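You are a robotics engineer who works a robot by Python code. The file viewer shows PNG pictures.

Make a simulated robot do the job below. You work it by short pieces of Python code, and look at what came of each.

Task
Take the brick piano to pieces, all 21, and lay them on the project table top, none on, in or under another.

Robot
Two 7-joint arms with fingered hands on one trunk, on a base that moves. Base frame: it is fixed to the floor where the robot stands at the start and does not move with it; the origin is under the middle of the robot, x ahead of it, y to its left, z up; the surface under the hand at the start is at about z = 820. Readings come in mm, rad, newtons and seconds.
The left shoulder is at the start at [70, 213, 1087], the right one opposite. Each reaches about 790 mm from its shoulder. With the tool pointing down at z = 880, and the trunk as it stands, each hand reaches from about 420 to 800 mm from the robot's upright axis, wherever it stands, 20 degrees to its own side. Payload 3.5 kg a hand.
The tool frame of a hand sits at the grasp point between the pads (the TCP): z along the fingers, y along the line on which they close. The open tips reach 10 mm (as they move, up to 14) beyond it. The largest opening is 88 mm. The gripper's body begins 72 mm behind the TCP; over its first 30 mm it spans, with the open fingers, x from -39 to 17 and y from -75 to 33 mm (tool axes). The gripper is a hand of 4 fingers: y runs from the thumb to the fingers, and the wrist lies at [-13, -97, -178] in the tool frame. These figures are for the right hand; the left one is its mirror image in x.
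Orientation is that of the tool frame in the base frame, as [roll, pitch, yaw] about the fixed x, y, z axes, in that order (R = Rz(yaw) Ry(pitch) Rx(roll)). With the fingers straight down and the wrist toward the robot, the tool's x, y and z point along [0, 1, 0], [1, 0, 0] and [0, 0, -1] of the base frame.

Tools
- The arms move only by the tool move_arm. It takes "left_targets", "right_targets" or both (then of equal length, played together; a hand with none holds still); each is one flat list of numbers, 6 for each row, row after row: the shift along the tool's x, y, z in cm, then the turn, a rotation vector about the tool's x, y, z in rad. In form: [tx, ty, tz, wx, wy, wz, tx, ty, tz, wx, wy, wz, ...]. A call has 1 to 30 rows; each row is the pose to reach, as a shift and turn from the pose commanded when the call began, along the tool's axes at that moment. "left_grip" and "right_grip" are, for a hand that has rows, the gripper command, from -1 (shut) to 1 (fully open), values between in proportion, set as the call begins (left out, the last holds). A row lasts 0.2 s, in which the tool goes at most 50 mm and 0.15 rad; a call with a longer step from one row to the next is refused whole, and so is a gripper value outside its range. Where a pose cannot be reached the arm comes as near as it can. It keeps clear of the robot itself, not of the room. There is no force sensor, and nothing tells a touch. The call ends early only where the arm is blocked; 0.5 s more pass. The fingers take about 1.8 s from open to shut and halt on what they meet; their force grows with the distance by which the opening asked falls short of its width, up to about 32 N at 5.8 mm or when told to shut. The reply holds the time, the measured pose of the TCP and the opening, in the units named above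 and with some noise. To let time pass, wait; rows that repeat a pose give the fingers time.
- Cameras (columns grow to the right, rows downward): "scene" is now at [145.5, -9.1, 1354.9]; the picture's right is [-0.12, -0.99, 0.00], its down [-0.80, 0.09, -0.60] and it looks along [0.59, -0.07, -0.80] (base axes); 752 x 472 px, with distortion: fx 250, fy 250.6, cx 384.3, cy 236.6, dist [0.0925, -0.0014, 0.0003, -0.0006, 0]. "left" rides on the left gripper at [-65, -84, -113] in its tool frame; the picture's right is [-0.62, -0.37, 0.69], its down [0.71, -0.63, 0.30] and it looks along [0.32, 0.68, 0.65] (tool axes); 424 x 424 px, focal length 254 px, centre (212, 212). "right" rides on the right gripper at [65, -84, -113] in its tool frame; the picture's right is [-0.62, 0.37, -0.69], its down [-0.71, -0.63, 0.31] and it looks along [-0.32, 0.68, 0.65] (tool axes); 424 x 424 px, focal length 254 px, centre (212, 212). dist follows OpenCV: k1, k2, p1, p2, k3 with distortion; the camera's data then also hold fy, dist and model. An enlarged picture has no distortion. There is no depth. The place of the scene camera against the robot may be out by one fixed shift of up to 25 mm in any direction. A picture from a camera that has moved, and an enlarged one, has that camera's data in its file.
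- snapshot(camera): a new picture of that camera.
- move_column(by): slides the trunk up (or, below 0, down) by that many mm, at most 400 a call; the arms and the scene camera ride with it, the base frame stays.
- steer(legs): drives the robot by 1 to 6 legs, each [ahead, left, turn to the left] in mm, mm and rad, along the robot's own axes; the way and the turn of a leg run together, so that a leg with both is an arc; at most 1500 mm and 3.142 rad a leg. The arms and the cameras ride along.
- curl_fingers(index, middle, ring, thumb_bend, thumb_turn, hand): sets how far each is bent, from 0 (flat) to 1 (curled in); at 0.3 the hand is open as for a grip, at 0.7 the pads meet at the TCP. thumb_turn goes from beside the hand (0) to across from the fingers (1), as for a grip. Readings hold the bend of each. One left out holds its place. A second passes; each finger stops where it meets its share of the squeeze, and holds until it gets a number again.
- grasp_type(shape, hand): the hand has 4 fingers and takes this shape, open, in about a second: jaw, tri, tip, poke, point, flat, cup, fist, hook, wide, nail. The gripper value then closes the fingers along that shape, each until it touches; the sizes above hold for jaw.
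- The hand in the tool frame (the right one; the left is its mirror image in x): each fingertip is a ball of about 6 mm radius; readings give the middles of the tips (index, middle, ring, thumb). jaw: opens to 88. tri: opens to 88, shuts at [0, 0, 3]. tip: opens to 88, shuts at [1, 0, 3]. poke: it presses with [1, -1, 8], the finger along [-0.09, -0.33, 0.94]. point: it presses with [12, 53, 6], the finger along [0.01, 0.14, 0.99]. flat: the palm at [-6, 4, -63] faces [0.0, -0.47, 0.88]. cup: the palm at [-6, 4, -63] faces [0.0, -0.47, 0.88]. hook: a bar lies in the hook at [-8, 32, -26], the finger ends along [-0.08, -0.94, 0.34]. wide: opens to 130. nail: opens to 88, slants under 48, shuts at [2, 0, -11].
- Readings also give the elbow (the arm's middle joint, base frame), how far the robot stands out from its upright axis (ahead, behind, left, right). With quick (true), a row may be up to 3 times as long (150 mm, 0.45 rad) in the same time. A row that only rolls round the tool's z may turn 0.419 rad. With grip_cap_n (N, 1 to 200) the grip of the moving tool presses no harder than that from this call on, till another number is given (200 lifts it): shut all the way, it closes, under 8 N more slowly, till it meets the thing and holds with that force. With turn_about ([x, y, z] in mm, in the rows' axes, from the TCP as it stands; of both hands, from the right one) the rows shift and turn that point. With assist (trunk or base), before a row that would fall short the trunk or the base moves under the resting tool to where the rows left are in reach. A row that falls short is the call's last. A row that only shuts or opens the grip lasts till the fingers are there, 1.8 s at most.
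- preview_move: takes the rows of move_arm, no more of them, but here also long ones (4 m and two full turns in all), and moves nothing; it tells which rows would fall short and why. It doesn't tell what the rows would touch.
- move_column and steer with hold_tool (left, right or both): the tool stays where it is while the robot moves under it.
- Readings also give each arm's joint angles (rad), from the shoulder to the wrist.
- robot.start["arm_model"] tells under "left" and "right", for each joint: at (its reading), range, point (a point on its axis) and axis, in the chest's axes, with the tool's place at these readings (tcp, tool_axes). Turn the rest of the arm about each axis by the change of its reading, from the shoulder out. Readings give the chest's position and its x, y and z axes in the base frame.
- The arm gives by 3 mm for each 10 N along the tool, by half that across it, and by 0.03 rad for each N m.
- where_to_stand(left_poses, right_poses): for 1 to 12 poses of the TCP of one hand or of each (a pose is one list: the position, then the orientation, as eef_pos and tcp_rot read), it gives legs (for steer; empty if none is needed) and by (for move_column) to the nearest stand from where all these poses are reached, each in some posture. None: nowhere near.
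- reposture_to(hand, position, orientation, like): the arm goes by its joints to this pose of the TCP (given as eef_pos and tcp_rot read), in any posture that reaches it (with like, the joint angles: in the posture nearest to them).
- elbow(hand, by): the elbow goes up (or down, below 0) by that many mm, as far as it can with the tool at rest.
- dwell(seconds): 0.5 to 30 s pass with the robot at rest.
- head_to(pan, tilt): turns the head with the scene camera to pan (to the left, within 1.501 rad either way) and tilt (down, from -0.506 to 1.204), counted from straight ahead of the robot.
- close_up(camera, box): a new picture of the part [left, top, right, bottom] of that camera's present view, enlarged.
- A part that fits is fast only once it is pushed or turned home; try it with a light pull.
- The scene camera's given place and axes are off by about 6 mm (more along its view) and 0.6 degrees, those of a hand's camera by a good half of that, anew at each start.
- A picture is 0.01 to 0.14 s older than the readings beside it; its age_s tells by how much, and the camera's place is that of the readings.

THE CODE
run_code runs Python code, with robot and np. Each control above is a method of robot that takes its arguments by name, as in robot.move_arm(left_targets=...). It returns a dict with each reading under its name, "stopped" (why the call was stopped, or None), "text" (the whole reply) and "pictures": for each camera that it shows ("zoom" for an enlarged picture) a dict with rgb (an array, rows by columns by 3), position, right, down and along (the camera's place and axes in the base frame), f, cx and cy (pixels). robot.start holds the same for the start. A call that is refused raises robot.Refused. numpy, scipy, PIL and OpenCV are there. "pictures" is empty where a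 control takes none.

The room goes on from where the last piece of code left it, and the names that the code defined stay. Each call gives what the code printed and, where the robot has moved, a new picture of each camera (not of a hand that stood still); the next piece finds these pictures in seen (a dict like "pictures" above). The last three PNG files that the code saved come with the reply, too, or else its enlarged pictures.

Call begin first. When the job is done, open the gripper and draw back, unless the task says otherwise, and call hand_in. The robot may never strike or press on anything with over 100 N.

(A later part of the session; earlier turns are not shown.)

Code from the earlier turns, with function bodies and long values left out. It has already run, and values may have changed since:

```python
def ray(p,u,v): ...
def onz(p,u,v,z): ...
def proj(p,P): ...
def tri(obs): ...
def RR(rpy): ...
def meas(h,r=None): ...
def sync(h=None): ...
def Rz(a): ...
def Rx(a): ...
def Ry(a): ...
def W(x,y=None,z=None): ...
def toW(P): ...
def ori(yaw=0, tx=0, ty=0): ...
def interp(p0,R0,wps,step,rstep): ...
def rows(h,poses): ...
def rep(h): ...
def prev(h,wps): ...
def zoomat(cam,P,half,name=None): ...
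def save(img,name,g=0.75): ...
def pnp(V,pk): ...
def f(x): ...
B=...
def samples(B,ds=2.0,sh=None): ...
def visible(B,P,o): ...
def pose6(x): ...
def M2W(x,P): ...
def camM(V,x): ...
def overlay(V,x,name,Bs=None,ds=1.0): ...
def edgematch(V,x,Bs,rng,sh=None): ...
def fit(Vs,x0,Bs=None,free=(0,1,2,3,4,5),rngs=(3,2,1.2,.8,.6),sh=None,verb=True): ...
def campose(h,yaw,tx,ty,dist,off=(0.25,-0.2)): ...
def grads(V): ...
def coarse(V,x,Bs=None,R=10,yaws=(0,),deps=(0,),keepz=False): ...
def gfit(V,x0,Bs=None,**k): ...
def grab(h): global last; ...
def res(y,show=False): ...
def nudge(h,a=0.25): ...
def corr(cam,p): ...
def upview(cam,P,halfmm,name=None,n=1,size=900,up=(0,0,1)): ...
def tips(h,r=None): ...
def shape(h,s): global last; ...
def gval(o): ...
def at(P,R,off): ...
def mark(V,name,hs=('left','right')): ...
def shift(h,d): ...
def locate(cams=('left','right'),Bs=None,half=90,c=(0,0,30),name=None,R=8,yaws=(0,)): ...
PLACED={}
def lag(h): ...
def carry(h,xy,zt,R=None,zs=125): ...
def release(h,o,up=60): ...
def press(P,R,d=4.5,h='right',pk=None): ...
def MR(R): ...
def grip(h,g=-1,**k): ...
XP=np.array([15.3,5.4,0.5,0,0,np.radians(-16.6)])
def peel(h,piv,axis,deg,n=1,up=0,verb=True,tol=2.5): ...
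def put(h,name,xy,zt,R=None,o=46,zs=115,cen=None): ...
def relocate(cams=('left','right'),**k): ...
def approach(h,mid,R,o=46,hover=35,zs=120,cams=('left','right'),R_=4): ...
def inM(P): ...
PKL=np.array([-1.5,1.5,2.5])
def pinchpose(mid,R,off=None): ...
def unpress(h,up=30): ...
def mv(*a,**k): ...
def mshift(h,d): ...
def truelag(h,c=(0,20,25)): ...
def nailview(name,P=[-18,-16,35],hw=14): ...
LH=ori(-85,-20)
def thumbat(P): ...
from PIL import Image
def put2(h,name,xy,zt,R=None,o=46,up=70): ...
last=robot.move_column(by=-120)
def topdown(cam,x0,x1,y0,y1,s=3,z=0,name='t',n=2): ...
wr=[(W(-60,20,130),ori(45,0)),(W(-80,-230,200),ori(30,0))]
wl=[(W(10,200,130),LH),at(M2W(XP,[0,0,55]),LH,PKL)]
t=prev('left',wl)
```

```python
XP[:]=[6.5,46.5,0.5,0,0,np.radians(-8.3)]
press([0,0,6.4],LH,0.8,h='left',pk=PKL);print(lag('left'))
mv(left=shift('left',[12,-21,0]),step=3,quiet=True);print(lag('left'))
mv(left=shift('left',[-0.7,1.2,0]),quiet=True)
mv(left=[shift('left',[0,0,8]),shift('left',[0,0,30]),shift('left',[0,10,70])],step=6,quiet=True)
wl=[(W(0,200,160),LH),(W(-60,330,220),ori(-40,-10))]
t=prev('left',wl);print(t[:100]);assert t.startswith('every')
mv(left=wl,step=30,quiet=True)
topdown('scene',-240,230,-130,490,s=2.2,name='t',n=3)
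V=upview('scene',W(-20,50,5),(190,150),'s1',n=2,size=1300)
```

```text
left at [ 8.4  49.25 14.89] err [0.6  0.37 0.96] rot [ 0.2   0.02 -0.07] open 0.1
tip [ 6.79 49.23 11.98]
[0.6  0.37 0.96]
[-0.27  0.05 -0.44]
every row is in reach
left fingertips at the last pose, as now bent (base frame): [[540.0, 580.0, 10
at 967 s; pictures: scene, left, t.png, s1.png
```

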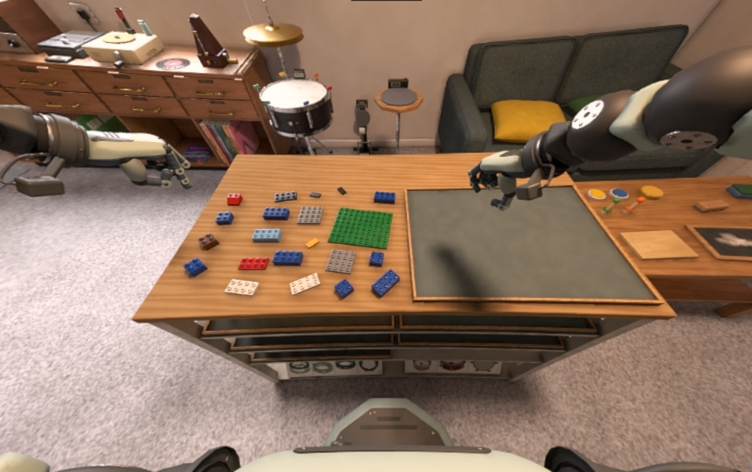

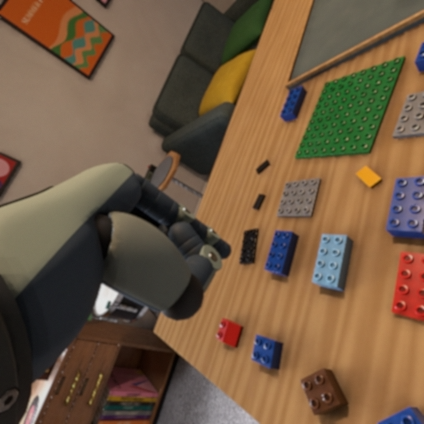

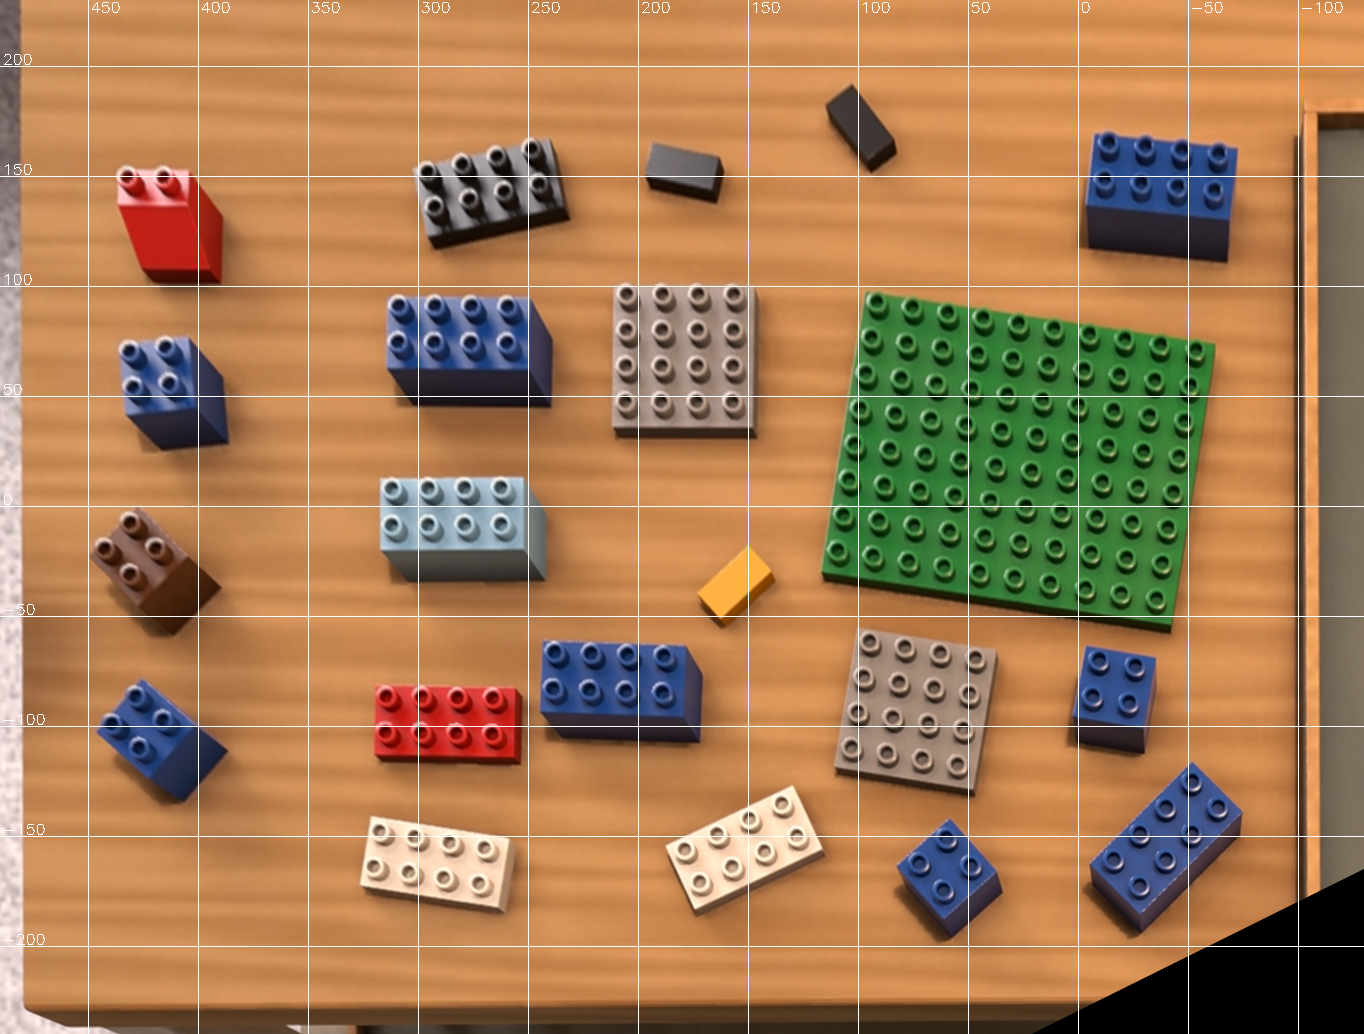

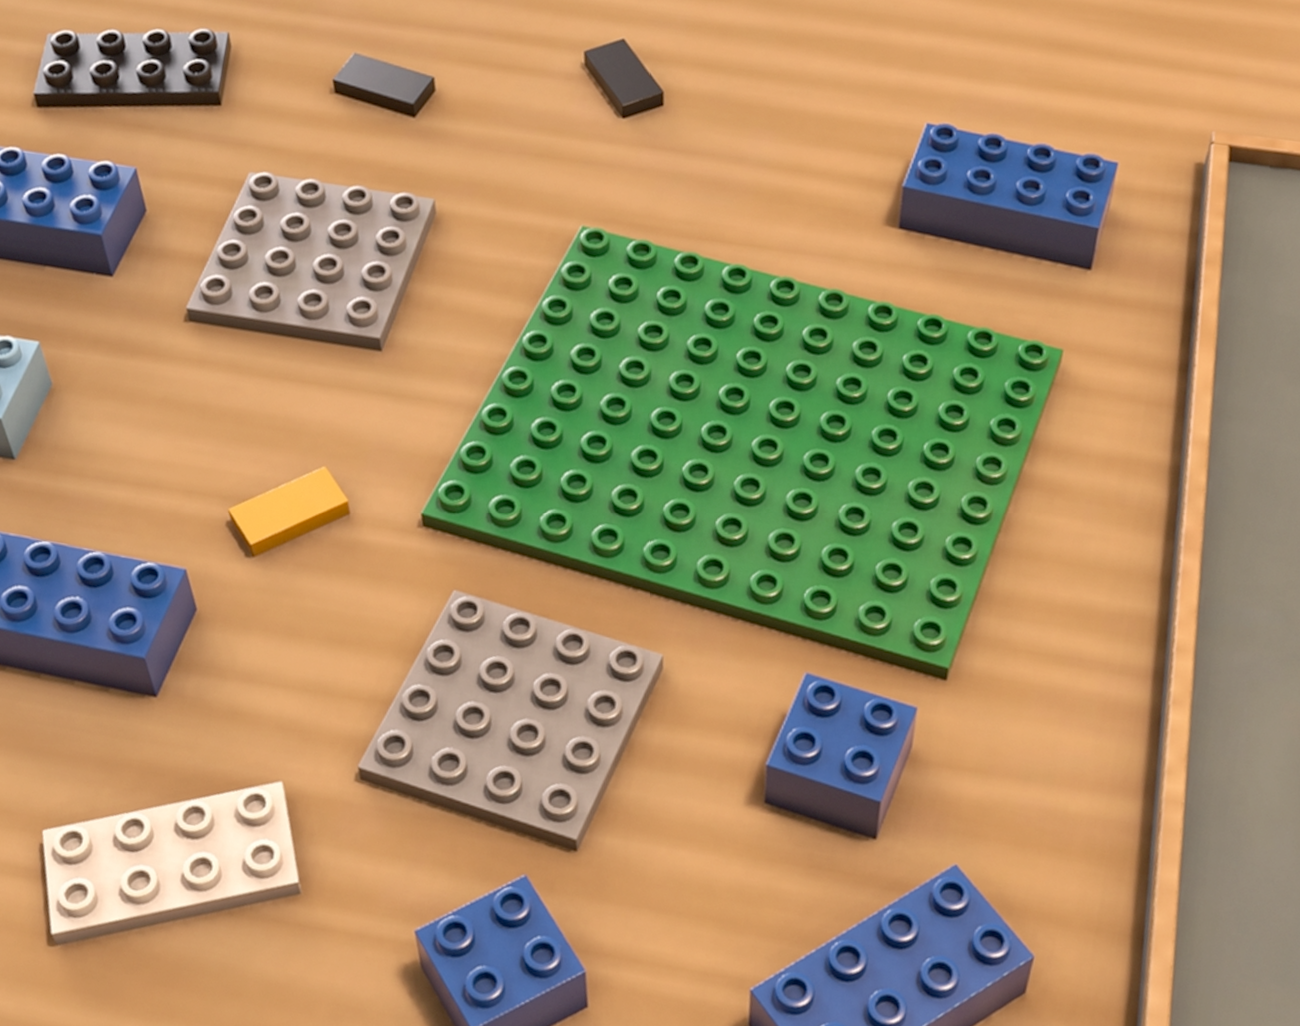

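```python
shape('left','jaw');shape('right','jaw')
mv(lg=1,rg=1,quiet=True,hold=2)
last=robot.dwell(seconds=2)
print(last['left_opening'],last['right_opening'],toW(np.array(last['left_eef_pos'])),toW(np.array(last['right_eef_pos'])))
V=upview('scene',W(0,170,5),(380,260),'s1',n=3,size=1500)
Image.fromarray(robot.start['pictures']['scene']['rgb']).resize((1128,708),Image.LANCZOS).save('s0.png')
```

```text
83.2 83.0 [-62.09 330.31 218.99] [ -81.47 -230.18  197.79]
at 972 s; pictures: scene, right, left, s1.png, s0.png
```

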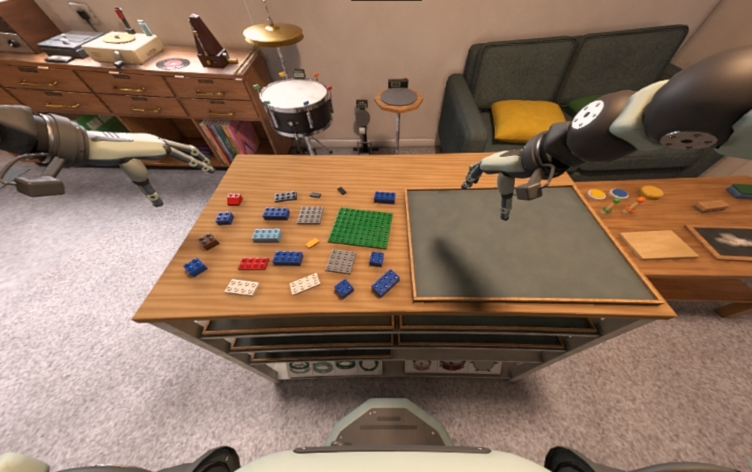

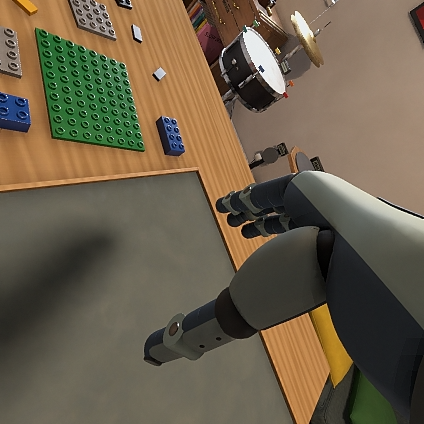

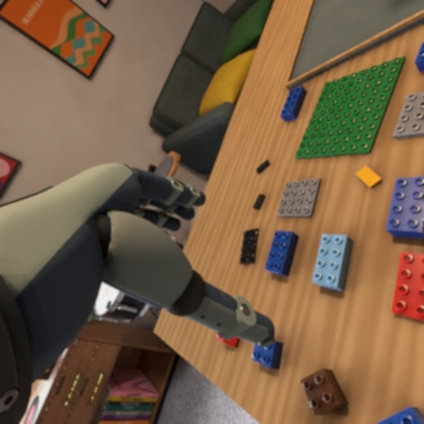

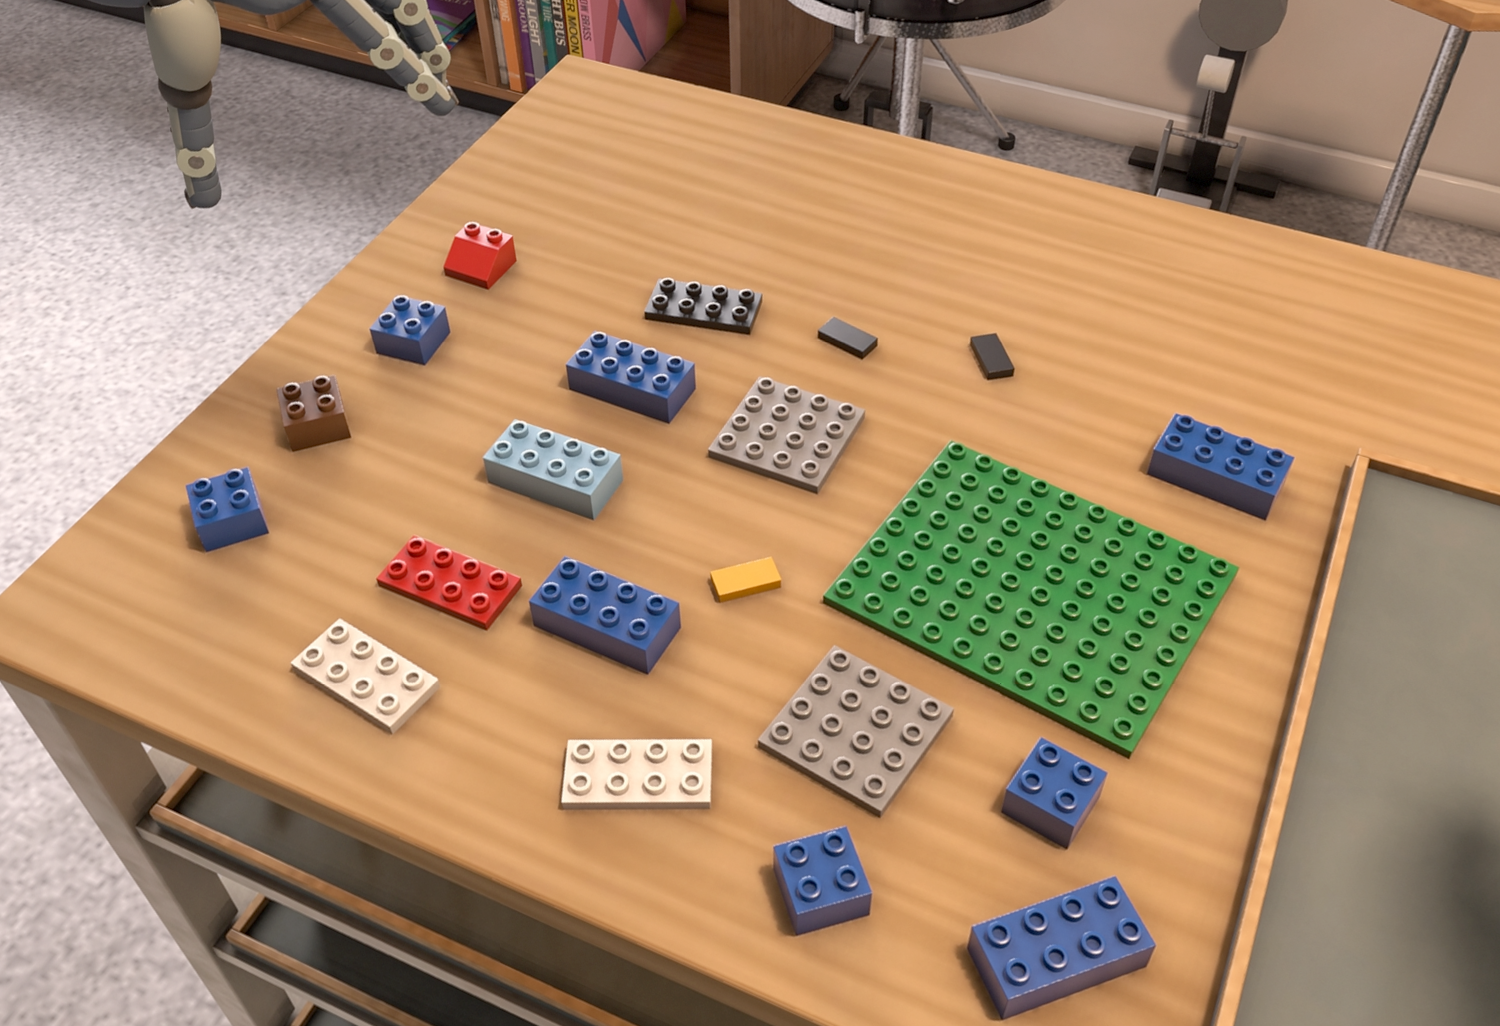

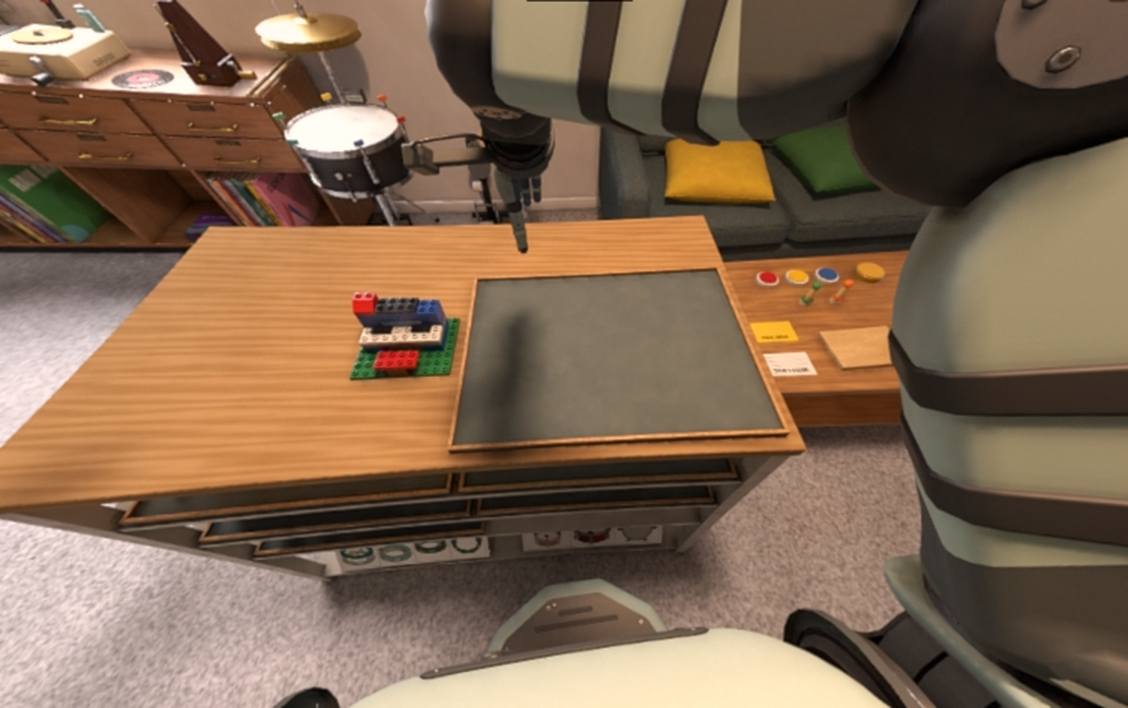

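Request:
hand_in()

```text
Handed in.
```

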